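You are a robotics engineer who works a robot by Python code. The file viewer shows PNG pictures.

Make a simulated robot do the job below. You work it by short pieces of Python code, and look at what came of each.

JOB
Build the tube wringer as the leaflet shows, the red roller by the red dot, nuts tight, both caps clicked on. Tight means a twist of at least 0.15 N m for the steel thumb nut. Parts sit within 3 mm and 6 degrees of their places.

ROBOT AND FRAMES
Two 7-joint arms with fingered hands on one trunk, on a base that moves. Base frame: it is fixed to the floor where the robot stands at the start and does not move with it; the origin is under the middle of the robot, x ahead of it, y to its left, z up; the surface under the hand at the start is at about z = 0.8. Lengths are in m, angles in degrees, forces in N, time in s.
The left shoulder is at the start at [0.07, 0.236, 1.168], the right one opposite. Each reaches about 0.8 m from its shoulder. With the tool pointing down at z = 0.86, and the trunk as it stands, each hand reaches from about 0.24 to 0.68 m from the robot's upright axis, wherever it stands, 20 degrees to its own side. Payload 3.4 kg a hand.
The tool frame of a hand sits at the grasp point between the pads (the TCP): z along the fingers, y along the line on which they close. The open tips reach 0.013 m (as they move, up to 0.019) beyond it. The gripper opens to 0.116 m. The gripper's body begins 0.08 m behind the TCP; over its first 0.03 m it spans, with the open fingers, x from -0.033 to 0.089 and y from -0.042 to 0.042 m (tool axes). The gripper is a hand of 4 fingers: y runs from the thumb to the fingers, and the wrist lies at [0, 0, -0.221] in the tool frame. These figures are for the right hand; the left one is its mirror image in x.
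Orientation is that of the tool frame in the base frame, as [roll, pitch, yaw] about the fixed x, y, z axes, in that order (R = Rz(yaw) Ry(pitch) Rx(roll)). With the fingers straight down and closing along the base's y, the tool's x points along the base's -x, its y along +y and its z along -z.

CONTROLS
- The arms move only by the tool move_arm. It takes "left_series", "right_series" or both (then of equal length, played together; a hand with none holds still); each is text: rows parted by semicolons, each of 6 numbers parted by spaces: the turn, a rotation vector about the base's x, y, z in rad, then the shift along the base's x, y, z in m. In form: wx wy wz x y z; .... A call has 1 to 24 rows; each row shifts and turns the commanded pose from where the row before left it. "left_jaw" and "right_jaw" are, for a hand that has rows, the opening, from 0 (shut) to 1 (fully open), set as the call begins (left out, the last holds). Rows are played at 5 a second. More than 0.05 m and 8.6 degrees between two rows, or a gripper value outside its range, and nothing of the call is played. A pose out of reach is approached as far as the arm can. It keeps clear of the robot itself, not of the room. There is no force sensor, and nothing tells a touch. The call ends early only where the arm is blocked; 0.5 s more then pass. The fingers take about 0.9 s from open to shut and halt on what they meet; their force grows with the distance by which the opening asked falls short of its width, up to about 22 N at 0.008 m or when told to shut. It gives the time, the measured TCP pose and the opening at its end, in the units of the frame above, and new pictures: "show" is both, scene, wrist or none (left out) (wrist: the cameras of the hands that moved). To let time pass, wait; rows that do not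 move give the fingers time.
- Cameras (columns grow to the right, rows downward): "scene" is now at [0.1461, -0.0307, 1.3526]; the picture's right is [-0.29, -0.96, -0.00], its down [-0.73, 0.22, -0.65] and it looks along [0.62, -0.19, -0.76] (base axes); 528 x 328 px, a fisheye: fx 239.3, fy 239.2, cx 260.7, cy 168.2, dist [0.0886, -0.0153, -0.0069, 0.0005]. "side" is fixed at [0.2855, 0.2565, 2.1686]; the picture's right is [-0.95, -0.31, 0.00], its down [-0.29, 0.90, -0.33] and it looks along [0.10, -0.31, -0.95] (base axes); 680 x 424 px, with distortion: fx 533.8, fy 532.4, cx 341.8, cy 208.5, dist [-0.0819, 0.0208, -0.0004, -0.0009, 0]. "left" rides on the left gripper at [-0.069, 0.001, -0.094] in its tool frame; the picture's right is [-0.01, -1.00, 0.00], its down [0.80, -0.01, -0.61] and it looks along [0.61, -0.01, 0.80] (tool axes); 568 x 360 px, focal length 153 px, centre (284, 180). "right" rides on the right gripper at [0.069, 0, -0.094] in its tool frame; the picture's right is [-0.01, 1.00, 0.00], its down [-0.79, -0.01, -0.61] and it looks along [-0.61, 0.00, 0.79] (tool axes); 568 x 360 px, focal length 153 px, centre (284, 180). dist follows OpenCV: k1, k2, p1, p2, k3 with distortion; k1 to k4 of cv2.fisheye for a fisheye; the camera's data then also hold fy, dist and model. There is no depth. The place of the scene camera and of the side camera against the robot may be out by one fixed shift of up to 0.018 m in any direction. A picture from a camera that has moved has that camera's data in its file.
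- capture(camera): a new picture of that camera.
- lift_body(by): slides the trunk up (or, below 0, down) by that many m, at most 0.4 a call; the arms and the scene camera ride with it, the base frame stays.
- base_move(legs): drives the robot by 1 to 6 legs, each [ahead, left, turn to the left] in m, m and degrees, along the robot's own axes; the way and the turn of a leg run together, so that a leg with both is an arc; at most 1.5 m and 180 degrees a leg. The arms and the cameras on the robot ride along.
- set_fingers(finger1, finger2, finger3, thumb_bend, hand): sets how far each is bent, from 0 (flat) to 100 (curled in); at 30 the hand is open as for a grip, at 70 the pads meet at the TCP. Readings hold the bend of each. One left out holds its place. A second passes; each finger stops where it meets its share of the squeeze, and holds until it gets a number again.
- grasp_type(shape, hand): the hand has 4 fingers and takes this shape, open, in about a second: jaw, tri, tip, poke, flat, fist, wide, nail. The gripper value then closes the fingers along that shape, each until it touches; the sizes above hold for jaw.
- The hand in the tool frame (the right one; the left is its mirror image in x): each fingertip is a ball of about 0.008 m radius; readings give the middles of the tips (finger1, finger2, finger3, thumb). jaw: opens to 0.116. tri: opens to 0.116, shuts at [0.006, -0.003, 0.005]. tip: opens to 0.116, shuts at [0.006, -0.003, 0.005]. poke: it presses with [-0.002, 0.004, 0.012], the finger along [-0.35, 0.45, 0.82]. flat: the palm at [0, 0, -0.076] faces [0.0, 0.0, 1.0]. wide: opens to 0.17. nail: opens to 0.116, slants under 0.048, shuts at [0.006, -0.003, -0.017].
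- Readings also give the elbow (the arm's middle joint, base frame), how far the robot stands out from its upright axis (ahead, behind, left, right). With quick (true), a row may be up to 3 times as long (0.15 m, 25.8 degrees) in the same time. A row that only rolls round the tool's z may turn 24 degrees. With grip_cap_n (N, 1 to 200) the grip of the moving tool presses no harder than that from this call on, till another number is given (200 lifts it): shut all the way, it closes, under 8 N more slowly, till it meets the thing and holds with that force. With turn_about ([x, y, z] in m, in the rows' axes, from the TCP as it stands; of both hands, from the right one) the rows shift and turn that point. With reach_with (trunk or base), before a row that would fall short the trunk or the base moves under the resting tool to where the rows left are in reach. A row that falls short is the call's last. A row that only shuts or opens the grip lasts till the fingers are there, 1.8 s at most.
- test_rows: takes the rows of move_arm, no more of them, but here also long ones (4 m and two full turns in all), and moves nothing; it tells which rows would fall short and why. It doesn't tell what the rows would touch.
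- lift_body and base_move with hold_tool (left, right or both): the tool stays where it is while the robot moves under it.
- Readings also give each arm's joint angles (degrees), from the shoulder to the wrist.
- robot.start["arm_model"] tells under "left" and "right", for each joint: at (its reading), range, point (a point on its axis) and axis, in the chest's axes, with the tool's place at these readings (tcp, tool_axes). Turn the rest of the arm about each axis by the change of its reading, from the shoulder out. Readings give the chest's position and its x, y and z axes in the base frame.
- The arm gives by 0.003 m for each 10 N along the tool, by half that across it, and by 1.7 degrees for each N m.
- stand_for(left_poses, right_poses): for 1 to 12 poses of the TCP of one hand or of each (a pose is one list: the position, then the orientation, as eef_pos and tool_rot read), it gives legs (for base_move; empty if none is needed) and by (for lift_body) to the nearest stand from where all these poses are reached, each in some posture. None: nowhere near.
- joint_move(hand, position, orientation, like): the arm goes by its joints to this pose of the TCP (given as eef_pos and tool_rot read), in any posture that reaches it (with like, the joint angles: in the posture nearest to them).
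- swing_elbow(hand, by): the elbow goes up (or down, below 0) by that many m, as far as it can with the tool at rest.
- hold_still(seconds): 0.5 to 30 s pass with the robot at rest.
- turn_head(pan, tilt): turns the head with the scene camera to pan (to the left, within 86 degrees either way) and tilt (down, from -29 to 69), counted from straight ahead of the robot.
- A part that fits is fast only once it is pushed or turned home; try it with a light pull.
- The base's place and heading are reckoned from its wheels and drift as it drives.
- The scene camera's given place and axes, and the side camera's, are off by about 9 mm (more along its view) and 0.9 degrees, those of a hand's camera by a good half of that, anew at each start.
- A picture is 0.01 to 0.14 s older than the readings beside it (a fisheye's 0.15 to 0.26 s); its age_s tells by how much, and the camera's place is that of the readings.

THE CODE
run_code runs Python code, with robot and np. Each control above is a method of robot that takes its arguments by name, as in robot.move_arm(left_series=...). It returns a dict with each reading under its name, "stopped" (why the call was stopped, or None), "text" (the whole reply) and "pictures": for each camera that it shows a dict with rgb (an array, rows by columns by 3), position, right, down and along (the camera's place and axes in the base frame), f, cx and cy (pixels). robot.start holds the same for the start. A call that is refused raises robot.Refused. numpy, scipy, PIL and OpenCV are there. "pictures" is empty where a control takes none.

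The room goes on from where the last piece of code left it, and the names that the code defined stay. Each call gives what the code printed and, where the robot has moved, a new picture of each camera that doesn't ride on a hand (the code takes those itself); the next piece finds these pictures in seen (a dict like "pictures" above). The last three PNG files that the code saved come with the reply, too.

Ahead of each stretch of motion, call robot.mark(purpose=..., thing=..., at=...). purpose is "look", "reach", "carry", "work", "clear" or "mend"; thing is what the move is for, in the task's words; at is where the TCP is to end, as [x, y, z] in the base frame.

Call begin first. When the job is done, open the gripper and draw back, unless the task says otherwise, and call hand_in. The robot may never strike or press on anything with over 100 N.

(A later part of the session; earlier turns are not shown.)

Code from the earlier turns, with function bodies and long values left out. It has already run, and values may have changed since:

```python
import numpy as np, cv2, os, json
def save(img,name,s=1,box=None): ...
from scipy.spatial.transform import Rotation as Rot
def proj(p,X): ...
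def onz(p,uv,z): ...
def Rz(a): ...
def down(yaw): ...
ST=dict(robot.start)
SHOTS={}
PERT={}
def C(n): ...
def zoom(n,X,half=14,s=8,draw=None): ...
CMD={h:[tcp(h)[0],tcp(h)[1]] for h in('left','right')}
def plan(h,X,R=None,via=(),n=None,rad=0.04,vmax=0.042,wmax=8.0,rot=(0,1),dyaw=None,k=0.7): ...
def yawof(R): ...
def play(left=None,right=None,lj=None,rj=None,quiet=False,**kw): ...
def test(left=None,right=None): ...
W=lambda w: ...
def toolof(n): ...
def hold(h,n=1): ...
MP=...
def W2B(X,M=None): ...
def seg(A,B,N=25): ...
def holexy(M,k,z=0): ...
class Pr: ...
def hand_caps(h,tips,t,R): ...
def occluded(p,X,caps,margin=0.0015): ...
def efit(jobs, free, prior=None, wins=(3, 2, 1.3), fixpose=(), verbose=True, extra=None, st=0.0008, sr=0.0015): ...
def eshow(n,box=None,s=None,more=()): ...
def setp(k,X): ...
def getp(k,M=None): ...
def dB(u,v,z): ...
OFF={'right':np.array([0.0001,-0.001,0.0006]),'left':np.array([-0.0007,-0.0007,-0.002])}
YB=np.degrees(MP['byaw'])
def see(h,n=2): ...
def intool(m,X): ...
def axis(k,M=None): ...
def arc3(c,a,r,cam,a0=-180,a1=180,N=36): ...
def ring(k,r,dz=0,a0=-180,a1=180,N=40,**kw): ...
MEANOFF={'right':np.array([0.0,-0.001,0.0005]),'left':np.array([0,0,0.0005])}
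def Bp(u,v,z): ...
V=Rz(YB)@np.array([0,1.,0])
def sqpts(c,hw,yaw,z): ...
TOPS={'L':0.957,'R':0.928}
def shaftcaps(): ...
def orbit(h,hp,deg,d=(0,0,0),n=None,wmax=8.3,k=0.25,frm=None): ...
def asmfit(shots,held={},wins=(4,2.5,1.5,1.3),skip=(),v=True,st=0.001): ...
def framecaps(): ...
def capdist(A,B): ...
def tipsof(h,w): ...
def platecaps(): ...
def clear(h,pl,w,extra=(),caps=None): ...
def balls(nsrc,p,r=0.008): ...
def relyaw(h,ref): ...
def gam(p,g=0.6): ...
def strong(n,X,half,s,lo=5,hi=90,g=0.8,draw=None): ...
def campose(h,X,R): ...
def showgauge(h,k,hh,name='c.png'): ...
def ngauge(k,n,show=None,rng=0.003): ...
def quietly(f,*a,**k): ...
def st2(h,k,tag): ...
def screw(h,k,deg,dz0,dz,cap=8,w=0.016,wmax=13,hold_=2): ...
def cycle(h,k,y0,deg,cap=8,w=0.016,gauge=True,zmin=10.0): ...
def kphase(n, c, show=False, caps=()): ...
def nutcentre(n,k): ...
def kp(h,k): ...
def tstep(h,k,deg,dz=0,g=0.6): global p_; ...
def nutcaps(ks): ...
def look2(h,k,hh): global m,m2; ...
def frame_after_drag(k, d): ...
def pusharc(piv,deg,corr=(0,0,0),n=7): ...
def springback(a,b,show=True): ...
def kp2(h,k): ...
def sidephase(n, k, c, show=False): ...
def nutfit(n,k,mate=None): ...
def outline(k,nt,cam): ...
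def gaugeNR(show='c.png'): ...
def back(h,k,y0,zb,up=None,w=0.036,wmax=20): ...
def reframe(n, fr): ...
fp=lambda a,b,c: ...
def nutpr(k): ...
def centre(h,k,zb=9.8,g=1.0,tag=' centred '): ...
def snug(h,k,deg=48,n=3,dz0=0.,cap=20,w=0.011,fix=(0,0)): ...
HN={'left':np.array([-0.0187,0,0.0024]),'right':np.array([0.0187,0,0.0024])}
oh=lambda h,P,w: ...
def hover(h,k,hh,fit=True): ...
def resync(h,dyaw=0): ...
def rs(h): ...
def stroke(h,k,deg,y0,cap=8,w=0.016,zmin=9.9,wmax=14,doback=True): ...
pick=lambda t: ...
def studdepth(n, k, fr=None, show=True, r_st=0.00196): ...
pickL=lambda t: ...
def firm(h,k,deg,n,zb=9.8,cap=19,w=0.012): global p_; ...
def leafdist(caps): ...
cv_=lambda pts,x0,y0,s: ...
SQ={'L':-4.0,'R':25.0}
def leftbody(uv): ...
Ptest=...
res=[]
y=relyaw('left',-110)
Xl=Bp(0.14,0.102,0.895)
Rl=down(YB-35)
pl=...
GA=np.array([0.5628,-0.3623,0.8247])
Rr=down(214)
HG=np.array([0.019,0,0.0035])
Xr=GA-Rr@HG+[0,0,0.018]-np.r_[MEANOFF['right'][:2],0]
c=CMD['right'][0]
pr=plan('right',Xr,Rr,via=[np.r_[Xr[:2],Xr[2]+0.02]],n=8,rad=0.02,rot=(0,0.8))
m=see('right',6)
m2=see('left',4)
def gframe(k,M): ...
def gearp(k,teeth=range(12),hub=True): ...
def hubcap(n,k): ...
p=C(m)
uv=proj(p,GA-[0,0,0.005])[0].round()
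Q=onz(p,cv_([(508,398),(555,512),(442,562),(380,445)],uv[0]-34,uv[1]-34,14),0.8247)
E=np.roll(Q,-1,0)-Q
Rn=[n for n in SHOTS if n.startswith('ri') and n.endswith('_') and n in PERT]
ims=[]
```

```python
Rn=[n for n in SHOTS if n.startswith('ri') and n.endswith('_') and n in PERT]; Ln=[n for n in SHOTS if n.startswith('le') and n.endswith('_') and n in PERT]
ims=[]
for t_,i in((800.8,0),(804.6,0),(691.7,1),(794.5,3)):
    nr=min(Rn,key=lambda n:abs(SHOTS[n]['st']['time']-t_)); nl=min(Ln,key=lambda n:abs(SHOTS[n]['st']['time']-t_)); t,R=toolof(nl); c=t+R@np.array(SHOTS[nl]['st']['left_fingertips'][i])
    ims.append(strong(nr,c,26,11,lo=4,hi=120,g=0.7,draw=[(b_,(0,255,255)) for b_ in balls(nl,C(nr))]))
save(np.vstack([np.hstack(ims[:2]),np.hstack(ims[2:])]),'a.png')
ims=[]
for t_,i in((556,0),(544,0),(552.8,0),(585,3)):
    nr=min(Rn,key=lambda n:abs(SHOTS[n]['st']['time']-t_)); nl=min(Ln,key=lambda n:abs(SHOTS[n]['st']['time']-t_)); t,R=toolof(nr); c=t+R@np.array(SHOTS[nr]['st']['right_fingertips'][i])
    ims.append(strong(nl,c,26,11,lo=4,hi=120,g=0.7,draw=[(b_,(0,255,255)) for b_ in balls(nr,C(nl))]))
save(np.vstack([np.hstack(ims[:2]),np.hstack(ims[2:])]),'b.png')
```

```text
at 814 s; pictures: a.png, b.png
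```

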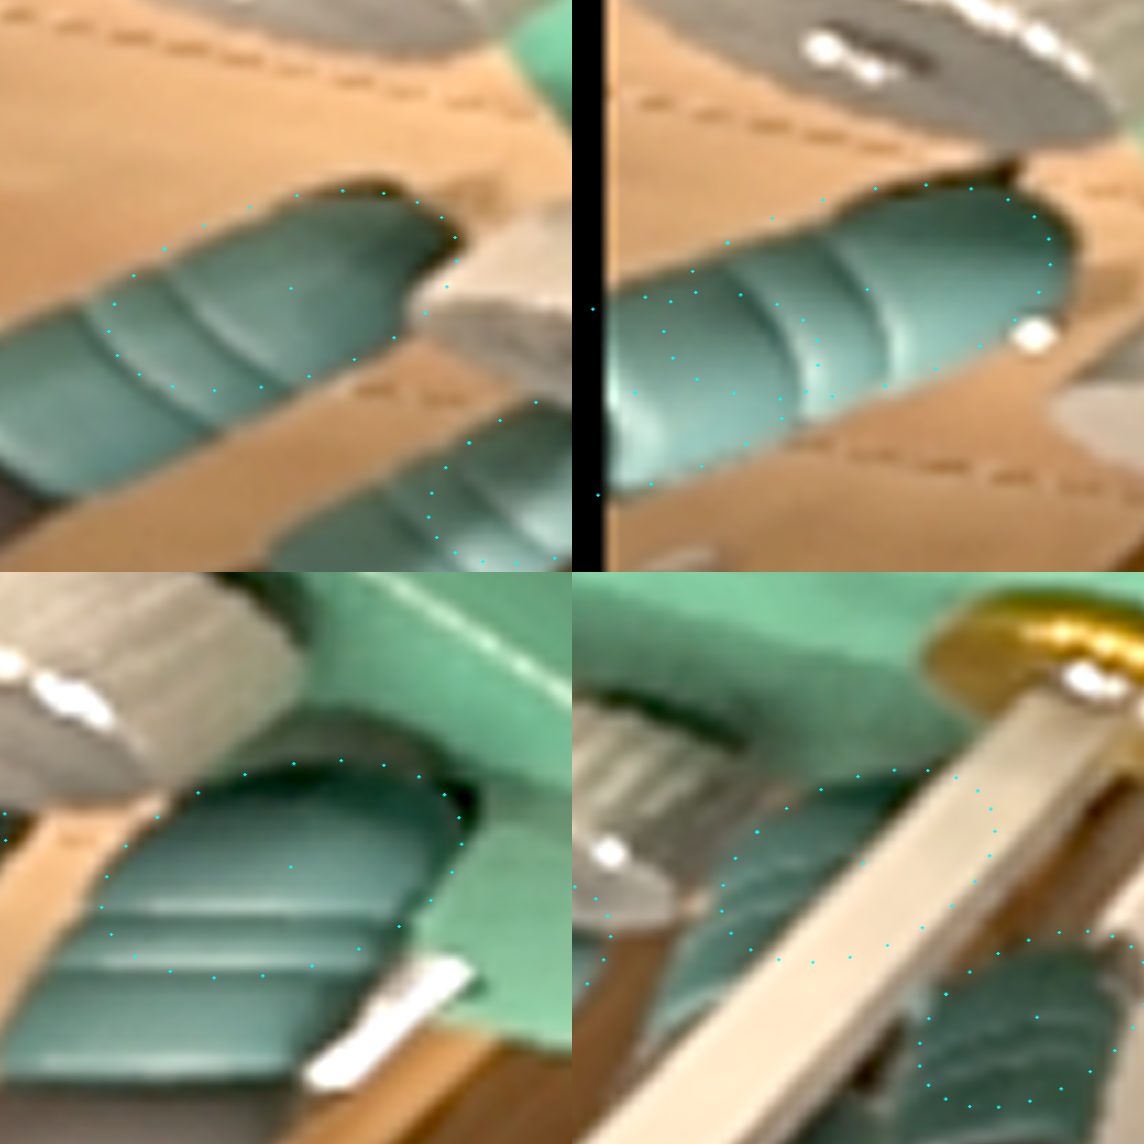

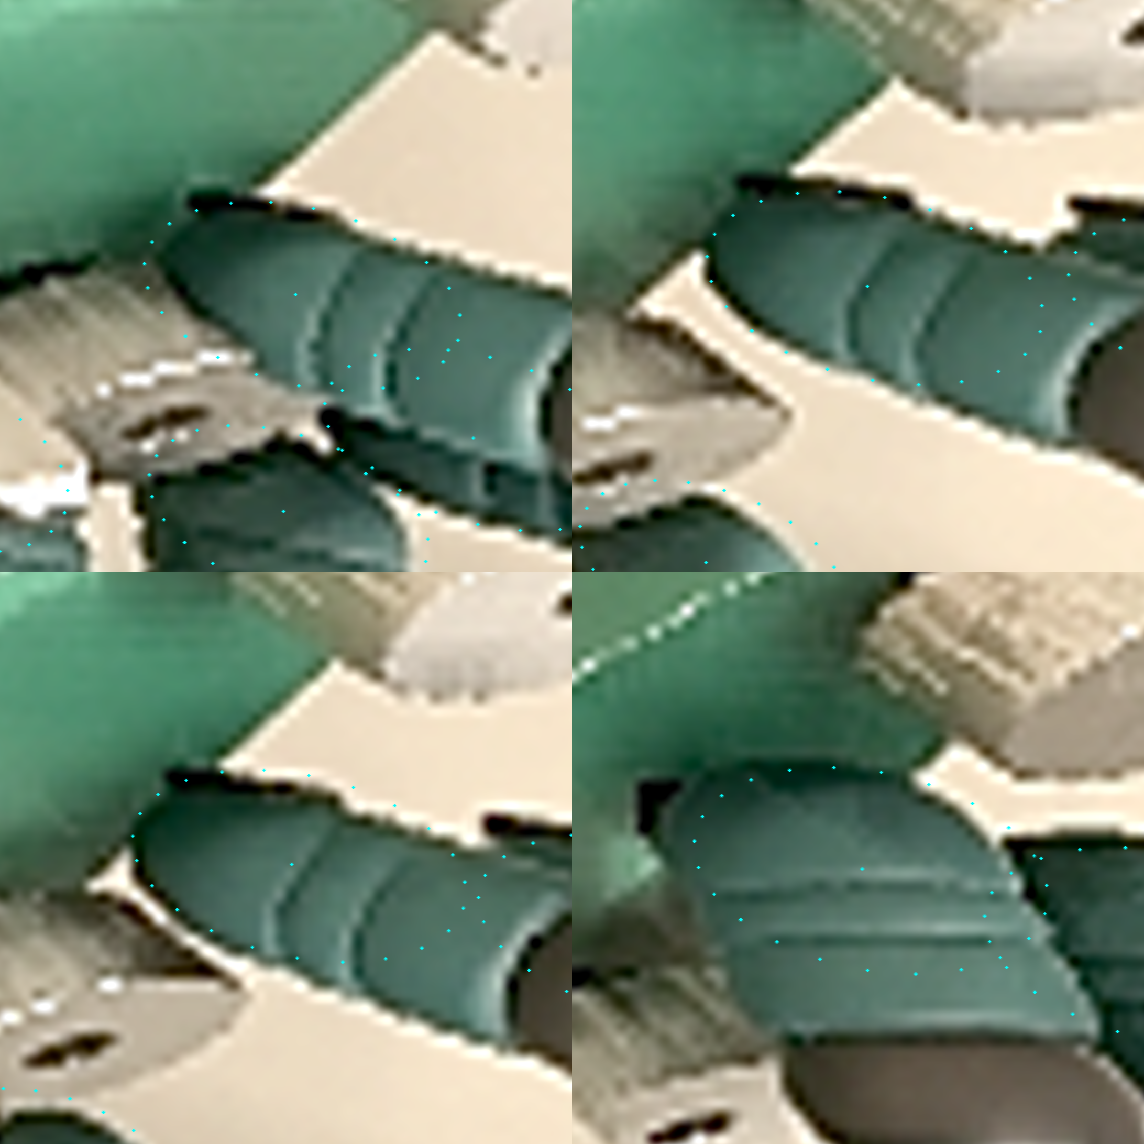

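```python
import inspect
import dis
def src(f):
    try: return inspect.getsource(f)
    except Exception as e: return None
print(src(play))
r=robot.capture(camera='right'); 
save(r['pictures']['right']['rgb'],'r.png',2)
r=robot.capture(camera='left'); 
save(r['pictures']['left']['rgb'],'l.png',2)
r=robot.capture(camera='scene'); 
save(r['pictures']['scene']['rgb'],'s.png',2)
print(r['text'][:1500])
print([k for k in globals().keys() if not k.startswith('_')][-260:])
```

```text
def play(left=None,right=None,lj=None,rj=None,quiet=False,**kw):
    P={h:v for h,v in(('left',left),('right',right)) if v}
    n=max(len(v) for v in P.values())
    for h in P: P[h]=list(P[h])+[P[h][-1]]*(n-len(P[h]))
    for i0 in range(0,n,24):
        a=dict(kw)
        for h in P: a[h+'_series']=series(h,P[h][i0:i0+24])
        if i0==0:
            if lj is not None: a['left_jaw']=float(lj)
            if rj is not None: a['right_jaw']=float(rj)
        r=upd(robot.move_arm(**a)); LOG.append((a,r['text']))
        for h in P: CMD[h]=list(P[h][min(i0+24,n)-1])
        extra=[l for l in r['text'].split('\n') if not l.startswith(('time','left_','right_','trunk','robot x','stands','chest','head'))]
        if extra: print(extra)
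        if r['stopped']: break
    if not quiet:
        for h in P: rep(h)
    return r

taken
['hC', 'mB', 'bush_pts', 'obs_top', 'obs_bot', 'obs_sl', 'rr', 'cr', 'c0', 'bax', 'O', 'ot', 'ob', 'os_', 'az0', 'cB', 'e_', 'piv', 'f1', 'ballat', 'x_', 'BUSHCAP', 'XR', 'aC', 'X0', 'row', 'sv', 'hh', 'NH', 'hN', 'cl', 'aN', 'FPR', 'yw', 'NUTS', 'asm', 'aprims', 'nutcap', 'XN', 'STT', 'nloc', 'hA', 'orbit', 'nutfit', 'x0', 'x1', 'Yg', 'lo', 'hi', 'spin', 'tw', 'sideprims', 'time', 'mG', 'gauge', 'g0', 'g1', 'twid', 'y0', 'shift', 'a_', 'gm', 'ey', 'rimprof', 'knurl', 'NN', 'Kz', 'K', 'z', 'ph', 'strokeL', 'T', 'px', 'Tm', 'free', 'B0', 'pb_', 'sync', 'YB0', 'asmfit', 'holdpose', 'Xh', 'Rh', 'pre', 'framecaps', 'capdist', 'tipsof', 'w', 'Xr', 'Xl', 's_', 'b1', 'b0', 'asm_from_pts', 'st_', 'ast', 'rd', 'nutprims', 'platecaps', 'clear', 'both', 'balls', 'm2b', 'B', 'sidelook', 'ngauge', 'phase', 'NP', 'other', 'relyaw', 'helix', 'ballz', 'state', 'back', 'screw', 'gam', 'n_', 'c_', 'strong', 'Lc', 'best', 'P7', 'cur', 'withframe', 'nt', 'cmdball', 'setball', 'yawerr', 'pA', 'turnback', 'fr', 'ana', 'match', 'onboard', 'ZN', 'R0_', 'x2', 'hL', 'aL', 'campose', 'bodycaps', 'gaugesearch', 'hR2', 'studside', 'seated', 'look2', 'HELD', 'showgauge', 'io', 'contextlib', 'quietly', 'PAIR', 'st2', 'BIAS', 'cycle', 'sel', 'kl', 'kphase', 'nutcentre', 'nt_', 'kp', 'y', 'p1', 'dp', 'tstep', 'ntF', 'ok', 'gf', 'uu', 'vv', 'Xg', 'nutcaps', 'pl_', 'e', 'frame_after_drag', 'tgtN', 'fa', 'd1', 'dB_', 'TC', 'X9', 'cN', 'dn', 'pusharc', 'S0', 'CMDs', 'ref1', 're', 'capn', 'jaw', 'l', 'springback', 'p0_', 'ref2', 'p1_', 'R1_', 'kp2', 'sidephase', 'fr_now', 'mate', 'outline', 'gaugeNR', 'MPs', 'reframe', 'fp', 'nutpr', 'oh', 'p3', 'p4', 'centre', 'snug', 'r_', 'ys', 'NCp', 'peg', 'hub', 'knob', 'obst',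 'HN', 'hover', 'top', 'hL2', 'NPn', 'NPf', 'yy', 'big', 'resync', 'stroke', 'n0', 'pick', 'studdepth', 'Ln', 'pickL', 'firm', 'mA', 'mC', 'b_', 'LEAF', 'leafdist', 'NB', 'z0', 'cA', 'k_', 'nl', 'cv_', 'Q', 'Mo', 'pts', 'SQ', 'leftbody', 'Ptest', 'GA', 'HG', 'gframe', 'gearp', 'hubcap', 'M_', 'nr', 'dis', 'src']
at 814 s; pictures: r.png, l.png, s.png
```

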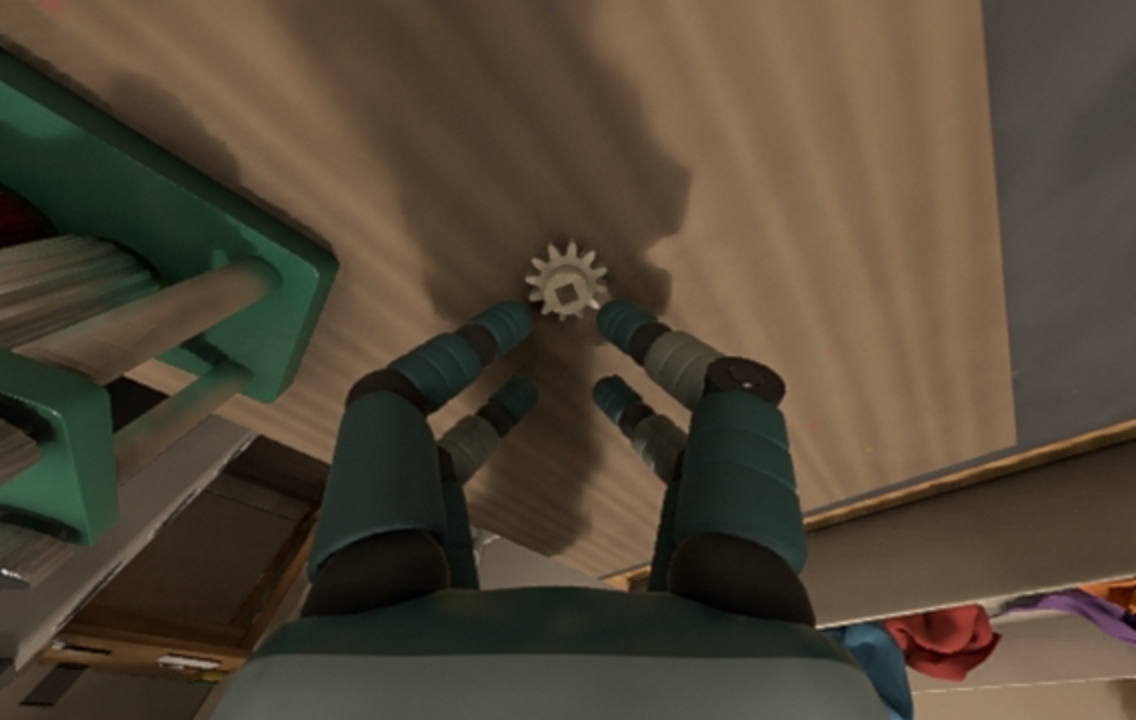

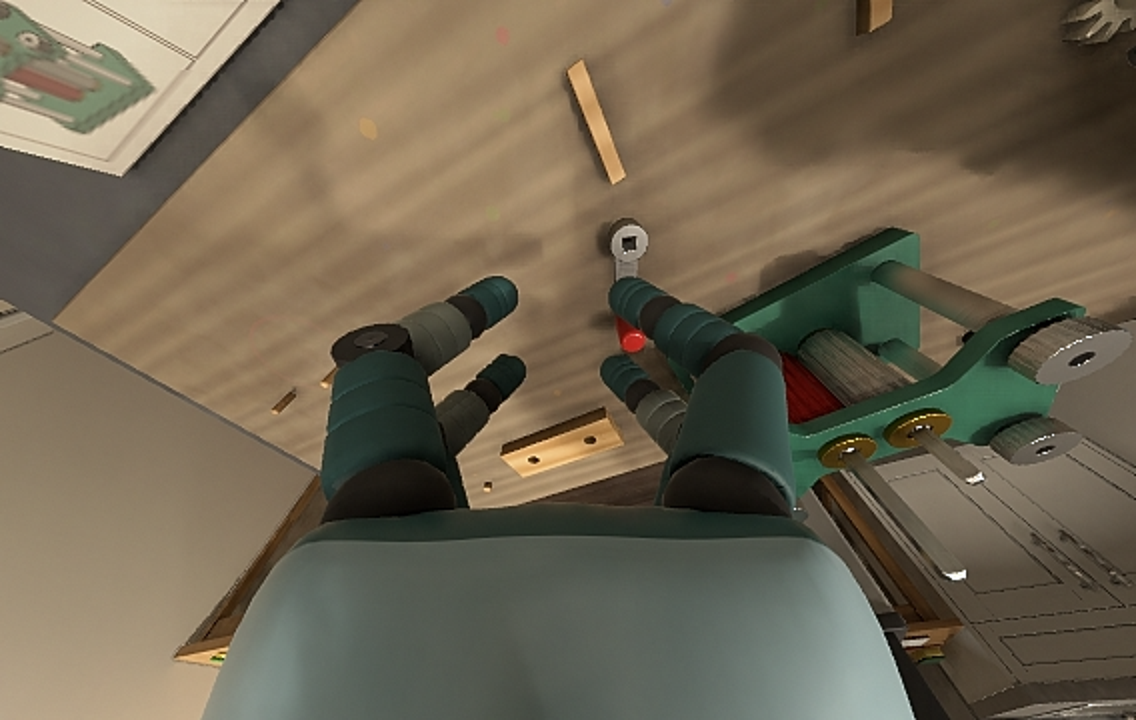

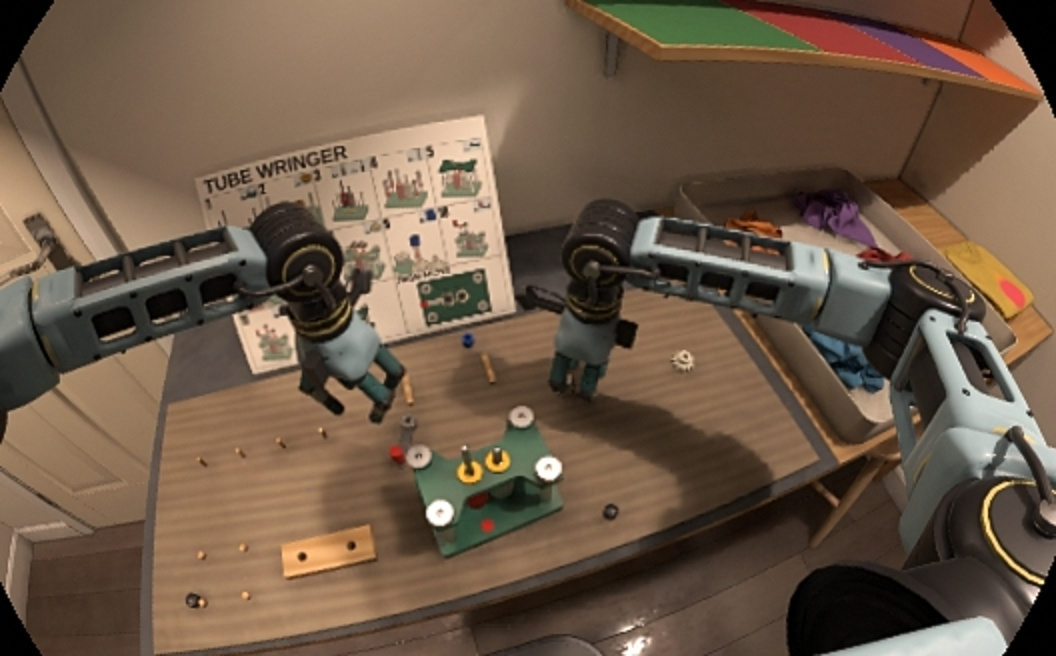

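```python
h='right'
m=see('right',3)
efit({m:(gearp('G'),hubcap(m,'G'))},['Gx','Gy','Gyaw'],prior=dict(Gyaw=0.2),fixpose=[m],wins=(2,1.5,1.2))
x=intool(m,getp('G')); print(x*1000)
HG=np.array([0.019,-0.0001,0.0036])
rs(h)
c,R=CMD[h]; X=c+R@(x-HG)
robot.mark(purpose='reach',thing='gear',at=X.tolist())
play(right=plan(h,X,n=3,k=0.5),rj=W(0.0225))
m=see('right',3)
efit({m:(gearp('G'),hubcap(m,'G'))},['Gx','Gy','Gyaw'],prior=dict(Gyaw=0.2),fixpose=[m],wins=(2,1.5,1.2))
print(intool(m,getp('G'))*1000, ST['right_fingertips'])
save(zoom(gam(C(m)),getp('G'),45,12),'a.png')
```

```text
Gx=564.01(0.09) Gy=-360.09(0.09) Gyaw=-34.12(0.42)
ri556_  Gtooth:123/0.10 Gsq:28/0.05 G_oghr:49/0.23
[21.3448  0.5343 21.3789]
["right joints allow a turn about the tool's z of: [280.0, -80.0]"]
right t=815.1 [ 0.5481 -0.3717  0.8284] yaw -145.8 err mm [-1.2 -1.1 -0. ] deg [0.2 0.  0.2] w 0.0217 q [65, 51, -81, 103, -107, 84, -86] chest z 1.169
Gx=564.20(0.09) Gy=-360.55(0.09) Gyaw=-34.36(0.50)
ri557_  Gtooth:79/0.13 Gsq:28/0.05 G_oghr:47/0.17
[18.9983  0.1342  3.7062] [[0.0193, 0.0193, 0.0052], [-0.0191, 0.0191, 0.005], [-0.0185, -0.0194, 0.0049], [0.0195, -0.0199, 0.0055]]
at 815 s; pictures: scene, side, a.png
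```

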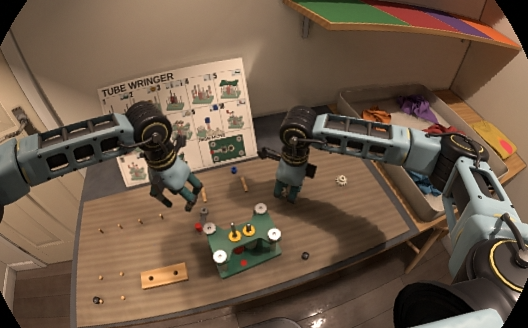

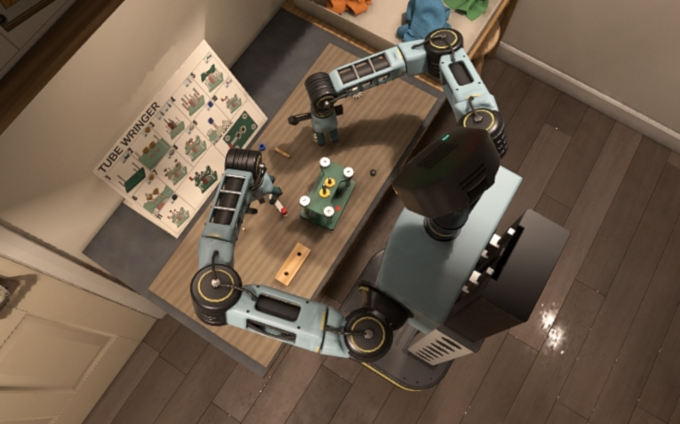

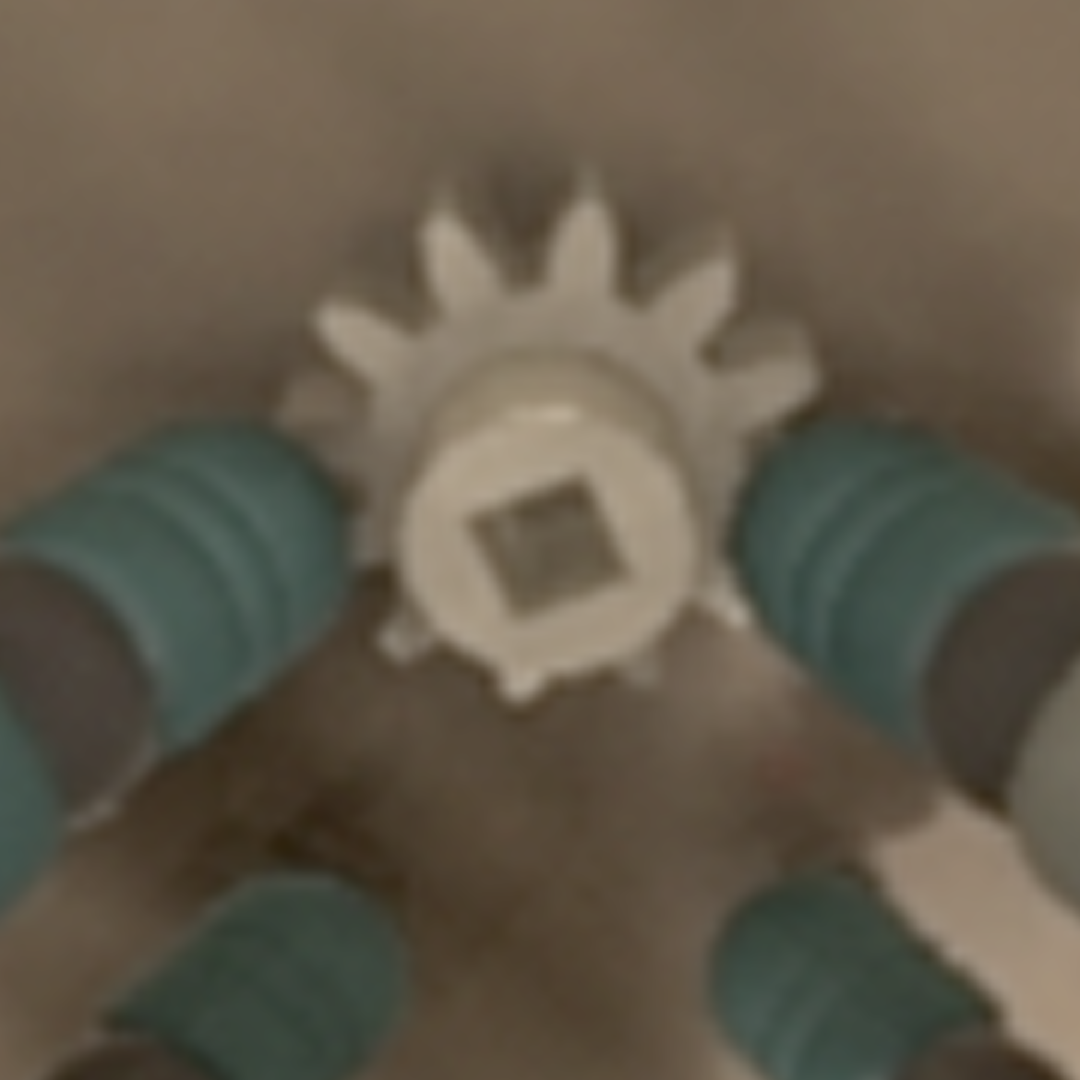

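```python
G0=getp('G').copy()
play(right=hold(h,2),rj=W(0.0115),grip_cap_n=6)
print(ST['right_fingertips'])
Rg=down(YB+270); XG=np.r_[holexy(MP,'R')[:2],0.953]-Rg@HG
robot.mark(purpose='carry',thing='gear',at=(XG-[0,0,0.032]).tolist())
play(right=plan(h,CMD[h][0]+[0,0,0.03],n=3,k=0.5))
m=see('right',3)
t,R=toolof(m); setp('G',t+R@HG)
efit({m:(gearp('G'),hubcap(m,'G'))},['Gx','Gy','Gz','Gyaw','Gtx','Gty'],prior=dict(Gyaw=0.2,Gtx=0.08,Gty=0.08,Gz=0.002),fixpose=[m],wins=(2.5,2,1.5,1.2))
print(intool(m,getp('G'))*1000, ST['right_fingertips'])
save(zoom(gam(C(m)),getp('G'),45,12),'a.png'); save(eshow(m),'b.png')
```

```text
["right joints allow a turn about the tool's z of: [280.0, -80.0]"]
right t=816.1 [ 0.5481 -0.3715  0.8285] yaw -145.8 err mm [-1.2 -0.9  0.1] deg [ 0.2 -0.1  0.2] w 0.0153 q [65, 51, -81, 103, -107, 84, -86] chest z 1.169
[[0.0191, 0.0167, 0.004], [-0.0193, 0.0075, 0.0015], [-0.0195, -0.007, 0.0017], [0.0188, -0.016, 0.0057]]
["right joints allow a turn about the tool's z of: [260.0, -80.0]"]
right t=817.2 [ 0.5486 -0.3726  0.8571] yaw -145.8 err mm [-0.7 -2.  -1.3] deg [0.2 0.  0.2] w 0.0156 q [68, 52, -79, 105, -105, 87, -86] chest z 1.169
Gx=565.91(0.45) Gy=-362.61(0.29) Gz=853.58(0.93) Gyaw=-37.13(1.02) Gtx=0.74(1.48) Gty=-2.70(1.42)
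ri558_  Gtooth:50/0.22 Gsq:28/0.06 G_oghr:36/0.20
[18.9778  1.534   3.8676] [[0.0202, 0.016, 0.0043], [-0.0193, 0.0075, 0.0015], [-0.0195, -0.007, 0.0017], [0.0186, -0.0148, 0.0036]]
at 817 s; pictures: scene, side, a.png, b.png
```

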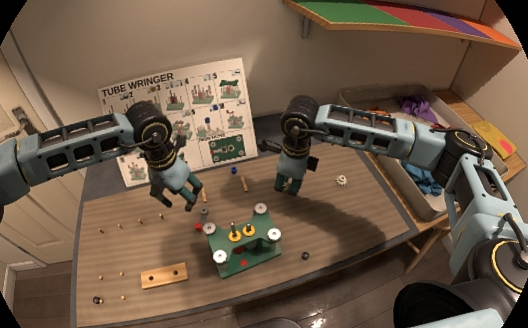

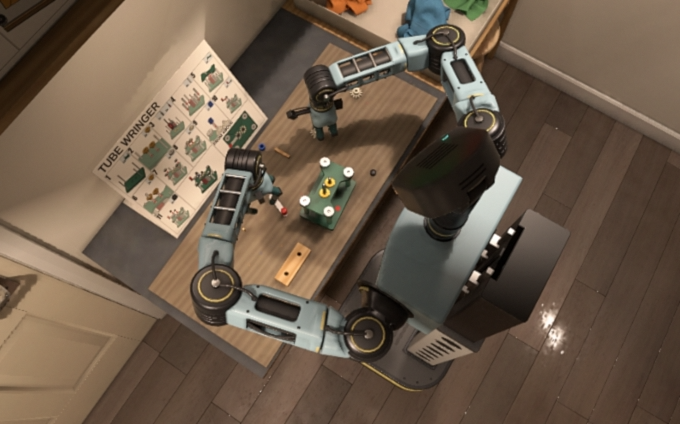

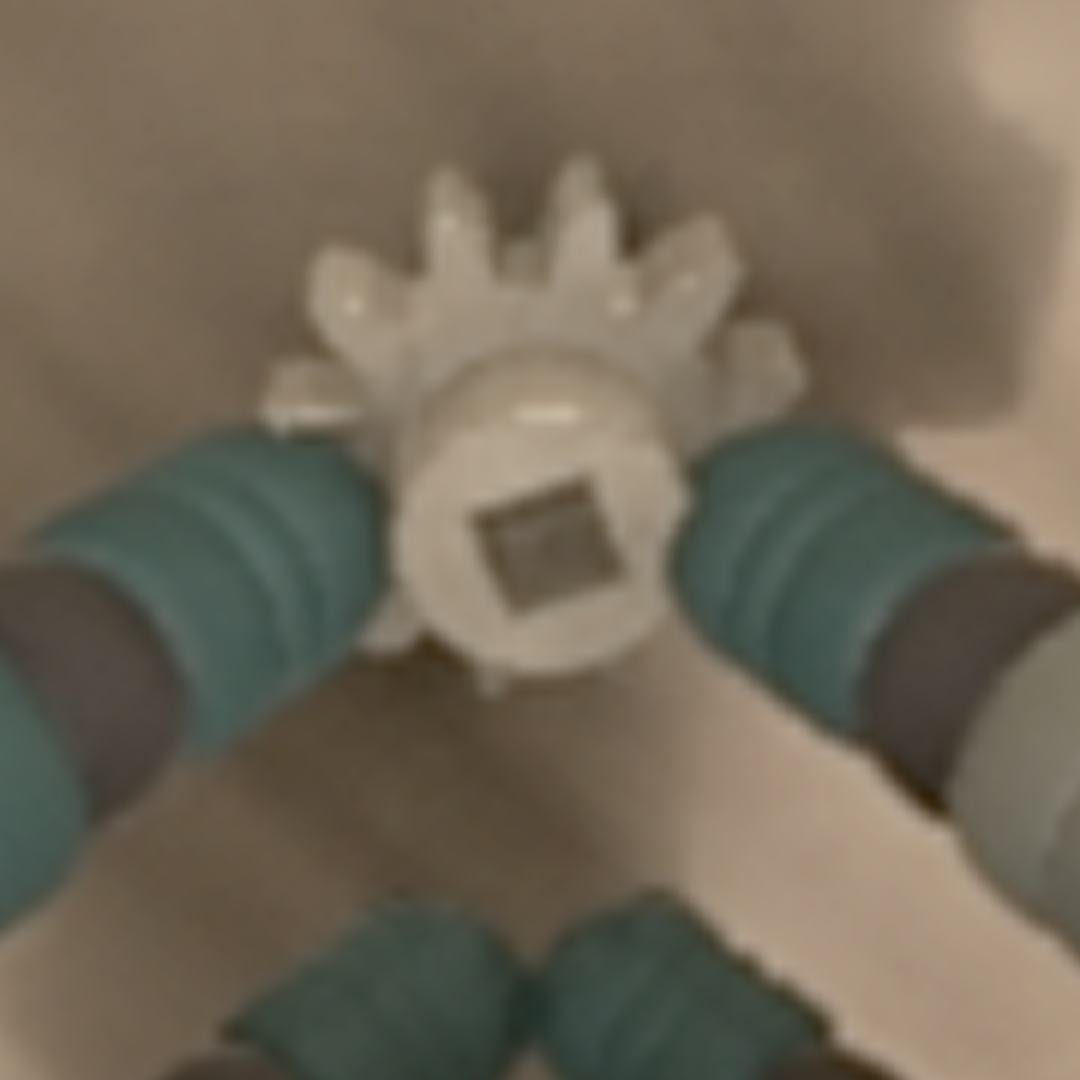

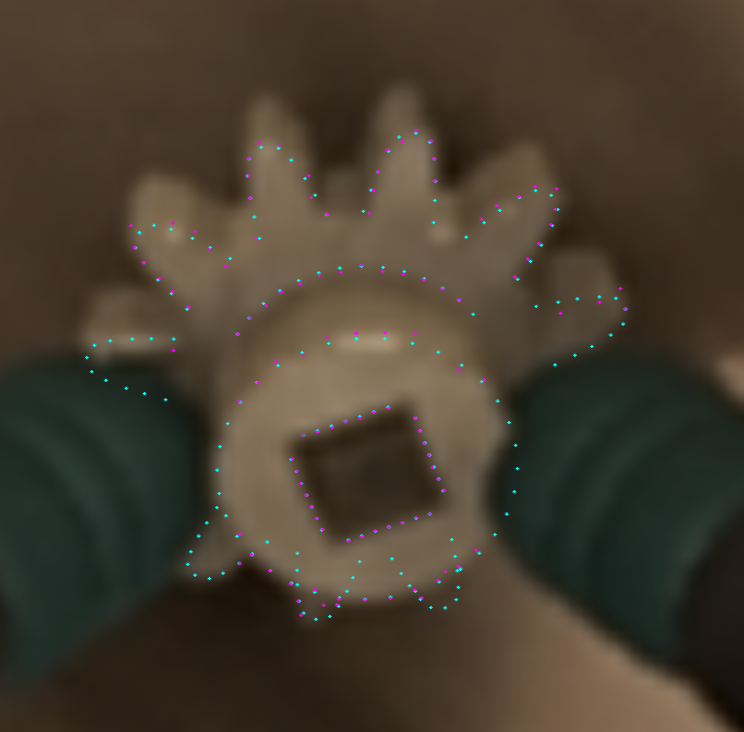

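```python
def heldgear(m,h0=None,prior=None,v=True):
    t,R=toolof(m); setp('G',t+R@GH['p']); a=R@GH['a']; MP['Gtx'],MP['Gty']=a[0]/a[2],a[1]/a[2]; MP['Gyaw']=np.radians(yawof(R)+GH['yaw'])
    pr=dict(Gyaw=0.1,Gtx=0.06,Gty=0.06,Gz=0.001); pr.update(prior or {})
    efit({m:(gearp('G'),hubcap(m,'G'),shaftcaps()[:1])},['Gx','Gy','Gz','Gyaw','Gtx','Gty'],prior=pr,fixpose=[m],wins=(2,1.5,1.2),verbose=v)
    gstore(m)
def gstore(m):
    t,R=toolof(m); GH.update(p=intool(m,getp('G')),a=R.T@axis('G'),yaw=np.degrees(MP['Gyaw'])-yawof(R))
    print('gear in tool',(GH['p']*1000).round(2),'tilt uv',np.degrees(axis('G')@Rz(YB))[:2].round(1),'yaw rel frame %.1f'%((np.degrees(MP['Gyaw'])-YB+45)%90-45))
GH={}; gstore(m)
rs(h)
Rg=down(YB+273); XG=np.r_[holexy(MP,'R')[:2],0.951]-Rg@GH['p']-MEANOFF[h]*[1,1,0]
c=CMD[h][0]
pl=plan(h,XG,Rg,via=[np.r_[c[:2]+0.15*(XG-c)[:2],0.955],np.r_[XG[:2]-0.04*V[:2],0.962]],rad=0.05,dyaw=59-10,rot=(0.0,0.9))
print(len(pl),clear(h,pl,0.016))
gc=lambda P:[(P[0]+P[1]@(GH['p']+[0.014*np.cos(a),0.014*np.sin(a),0.013]),)*2+(0.004,0.004) for a in np.arange(0,6.28,0.52)]
print([round(capdist(gc(P),framecaps()+platecaps())*1000) for P in pl])
print([round(capdist(oh(h,P,0.016),oh('left',CMD['left'],0.034))*1000) for P in pl])
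test(right=pl)
```

```text
gear in tool [18.98  1.53  3.87] tilt uv [ 1.1 -2.6] yaw rel frame -29.8
10 [50, 49, 56, 56, 46, 39, 37, 31, 19, 16]
[93, 82, 71, 57, 41, 29, 28, 14, 6, 7]
[145, 142, 143, 129, 114, 107, 107, 107, 102, 95]
every row is in reach
right fingertips at the last pose, as now bent (base frame): [[0.49, -0.211, 0.951], [0.479, -0.248, 0.953], [0.464, -0.247, 0.953], [0.459, -0.209, 0.951]]
at 817 s; pictures: scene, side
```

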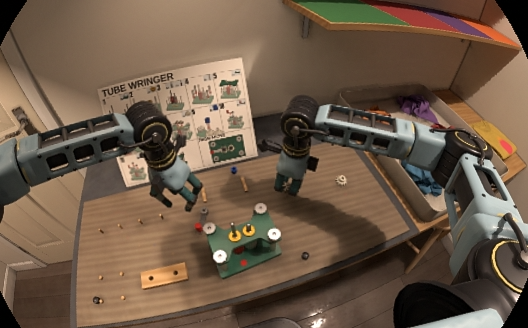

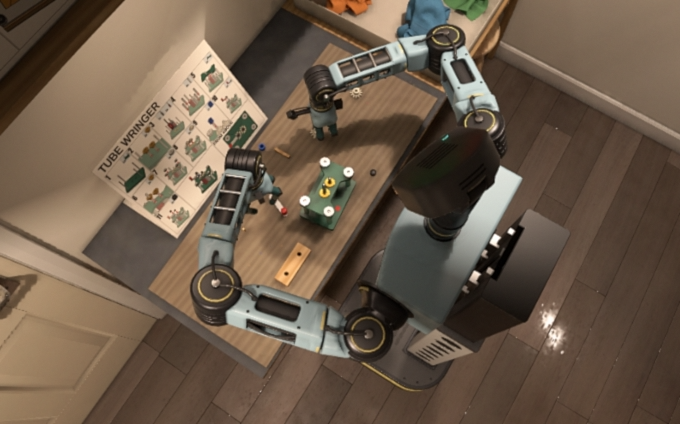

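```python
play(right=pl)
m2=see('left',4); m=see('right',4)
def gearcaps(p): return [(p+[0.012*np.cos(a),0.012*np.sin(a),0.011],p+[0.012*np.cos(a),0.012*np.sin(a),0.016],0.007,0.007) for a in np.arange(0,6.28,0.52)]+[(p,p+[0,0,0.01],0.011,0.011)]
asmfit([m,m2],held={'right':gearcaps(GH['p'])},wins=(5,3,2,1.3))
for g,n in(('left',m2),('right',m)): OFF[g]=toolof(n)[0]-CMD[g][0]
heldgear(m)
def gbot(): return getp('G')-axis('G')*0.016
print('bottom rel shaft',(W2B(gbot())-W2B(np.r_[holexy(MP,'R')[:2],TOPS['R']]))*1000)
save(eshow(m,box=(220,100,350,250)),'a.png')
save(zoom(gam(C(m2)),gbot(),45,12,draw=[(sqpts(holexy(MP,'R'),0.0035,np.radians(YB+25),0.925),(255,0,0)),(arc3(gbot(),axis('G'),0.0179,C(m2)['position']),(0,255,255)),(arc3(getp('G'),axis('G'),0.0092,C(m2)['position']),(0,255,255))]),'b.png')
```

```text
["right joints allow a turn about the tool's z of: [280.0, -60.0]"]
right t=819.8 [ 0.471  -0.2297  0.9556] yaw -94.1 err mm [-1.2 -1.2  0.7] deg [0.  0.  0.2] w 0.0154 q [77, 39, -76, 126, -95, 101, -104] chest z 1.169
bx=479.00(0.74) by=-195.39(0.75) byaw=-6.92(0.11)
ri560_ pert [ 1.09  0.29 -0.08] [ 0.01 -0.05  0.05] sd [0.74 0.74 0.24] pw:41/0.14 pb:23/0.13 psh:26/0.07 eu1:44/0.09 eu-1:45/0.13 bush:16/0.12
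le559_ pert [-1.17 -0.31 -1.37] [ 0.01 -0.02 -0.04] sd [0.74 0.75 0.32] pw:27/0.23 pa:5/0.16 pb:6/0.22 psh:22/0.58 eu1:40/0.08 eu-1:15/0.57 ev-1:26/0.23
frame: shift [ 2.5 -4.3] turn 7.5
Gx=474.45(0.14) Gy=-209.54(0.40) Gz=951.27(0.75) Gyaw=13.26(1.20) Gtx=0.53(1.65) Gty=-4.08(1.29)
ri560_  Gtooth:55/0.24 Gsq:28/0.21 G_oghr:33/0.34
gear in tool [19.62  0.32  4.73] tilt uv [ 1. -4.] yaw rel frame 20.2
bottom rel shaft [-3.0936  2.0632  7.3145]
at 820 s; pictures: scene, side, a.png, b.png
```

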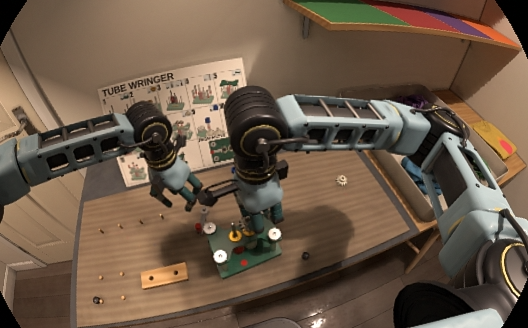

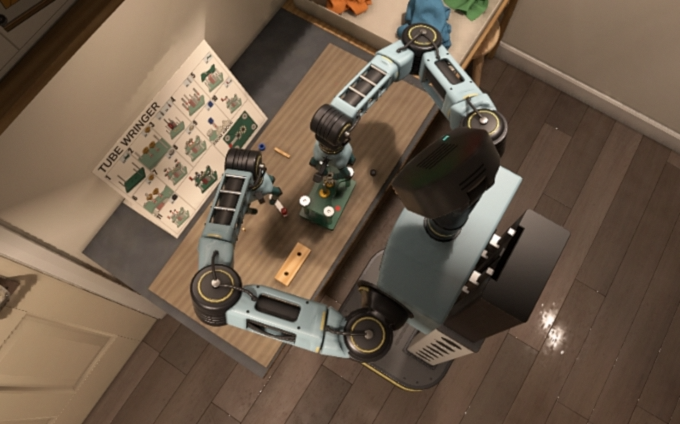

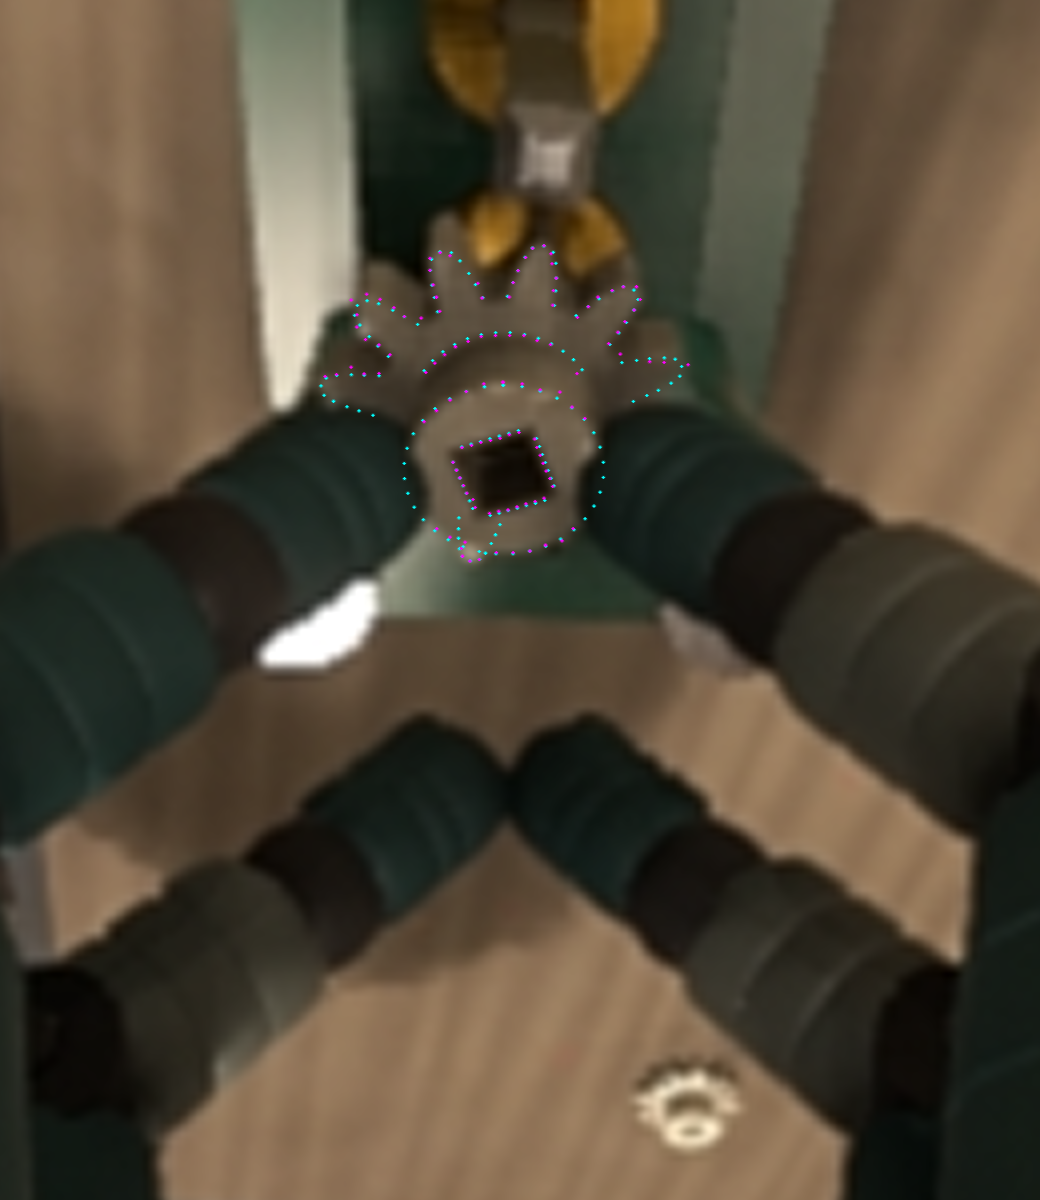

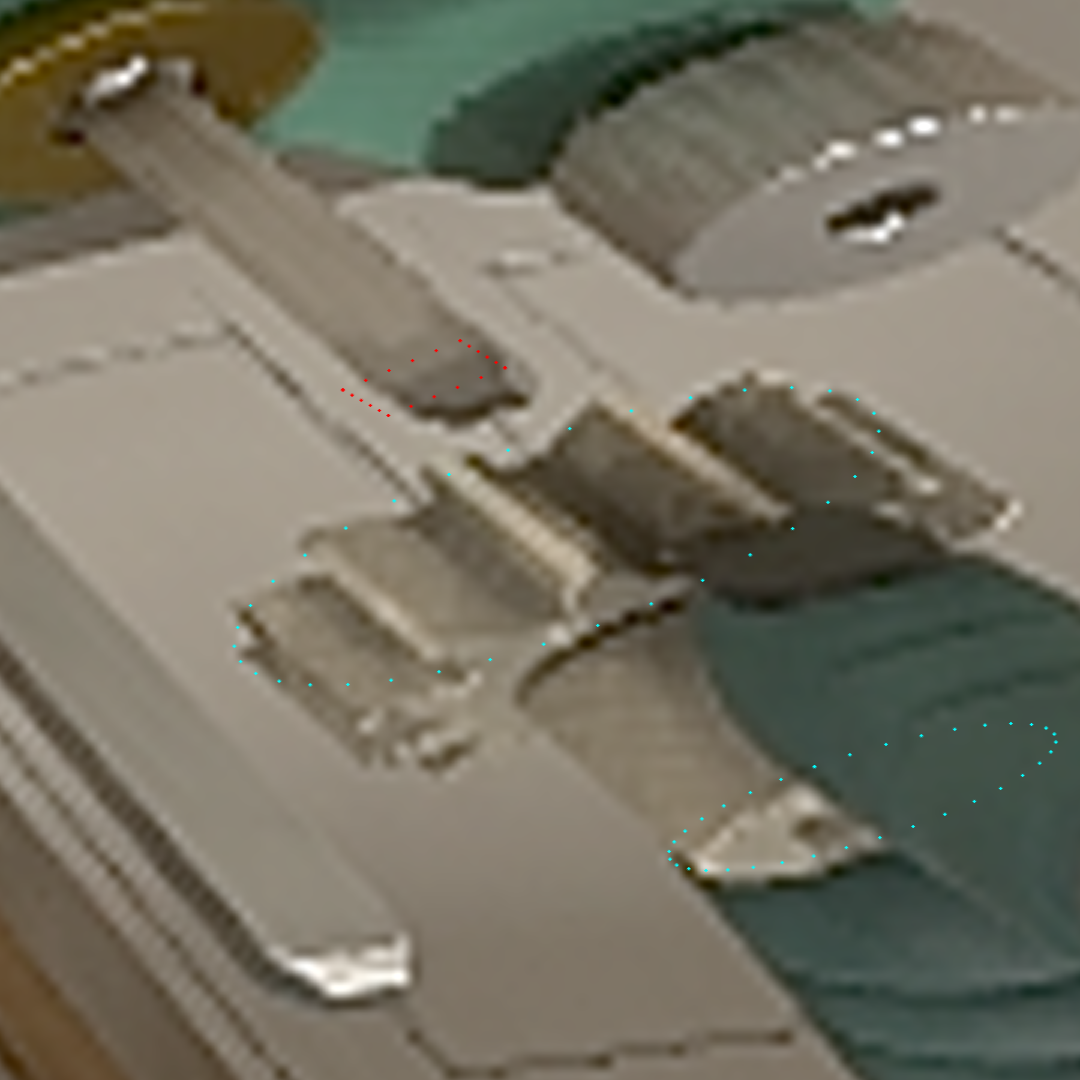

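```python
rs(h)
pl=orbit(h,GH['p'],2.0,d=(3.4,-3.0,-5.6),n=2)
play(right=pl)
def gcheck(k):
    global m,m2
    m2=see('left',4); m=see('right',4)
    asmfit([m,m2],held={'right':gearcaps(GH['p'])},wins=(4,3,2,1.3),v=False)
    for g,n in(('left',m2),('right',m)): OFF[g]=toolof(n)[0]-CMD[g][0]
    heldgear(m)
    print('bottom rel shaft',(W2B(gbot())-W2B(np.r_[holexy(MP,k)[:2],TOPS[k]]))*1000, ST['right_fingertips'])
    save(eshow(m,box=(230,110,340,220),s=8),'a.png')
    save(zoom(gam(C(m2)),gbot(),45,11,draw=[(sqpts(holexy(MP,k),0.0035,np.radians(YB+SQ[k]),TOPS[k]-0.003),(255,0,0)),(arc3(gbot(),axis('G'),0.0179,C(m2)['position']),(0,255,255)),(arc3(getp('G'),axis('G'),0.0092,C(m2)['position']),(0,255,255))]),'b.png')
gcheck('R')
```

```text
["right joints allow a turn about the tool's z of: [280.0, -60.0]"]
right t=820.7 [ 0.4735 -0.2321  0.9498] yaw -92.1 err mm [-2.4 -0.2  0.5] deg [0.  0.2 0.2] w 0.0154 q [76, 39, -77, 126, -96, 100, -107] chest z 1.169
frame: shift [ 3.  -4.4] turn 7.7
Gx=477.31(0.14) Gy=-212.76(0.41) Gz=944.56(0.76) Gyaw=15.45(1.13) Gtx=0.35(1.54) Gty=-4.76(1.39)
ri562_  Gtooth:57/0.16 Gsq:28/0.18 G_oghr:29/0.35
gear in tool [19.44  0.29  5.05] tilt uv [ 0.9 -4.7] yaw rel frame 22.2
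bottom rel shaft [-0.3491 -0.4769  0.6182] [[0.0183, 0.0148, 0.004], [-0.0193, 0.0075, 0.0015], [-0.0195, -0.007, 0.0017], [0.0194, -0.0136, 0.0039]]
at 821 s; pictures: scene, side, a.png, b.png
```

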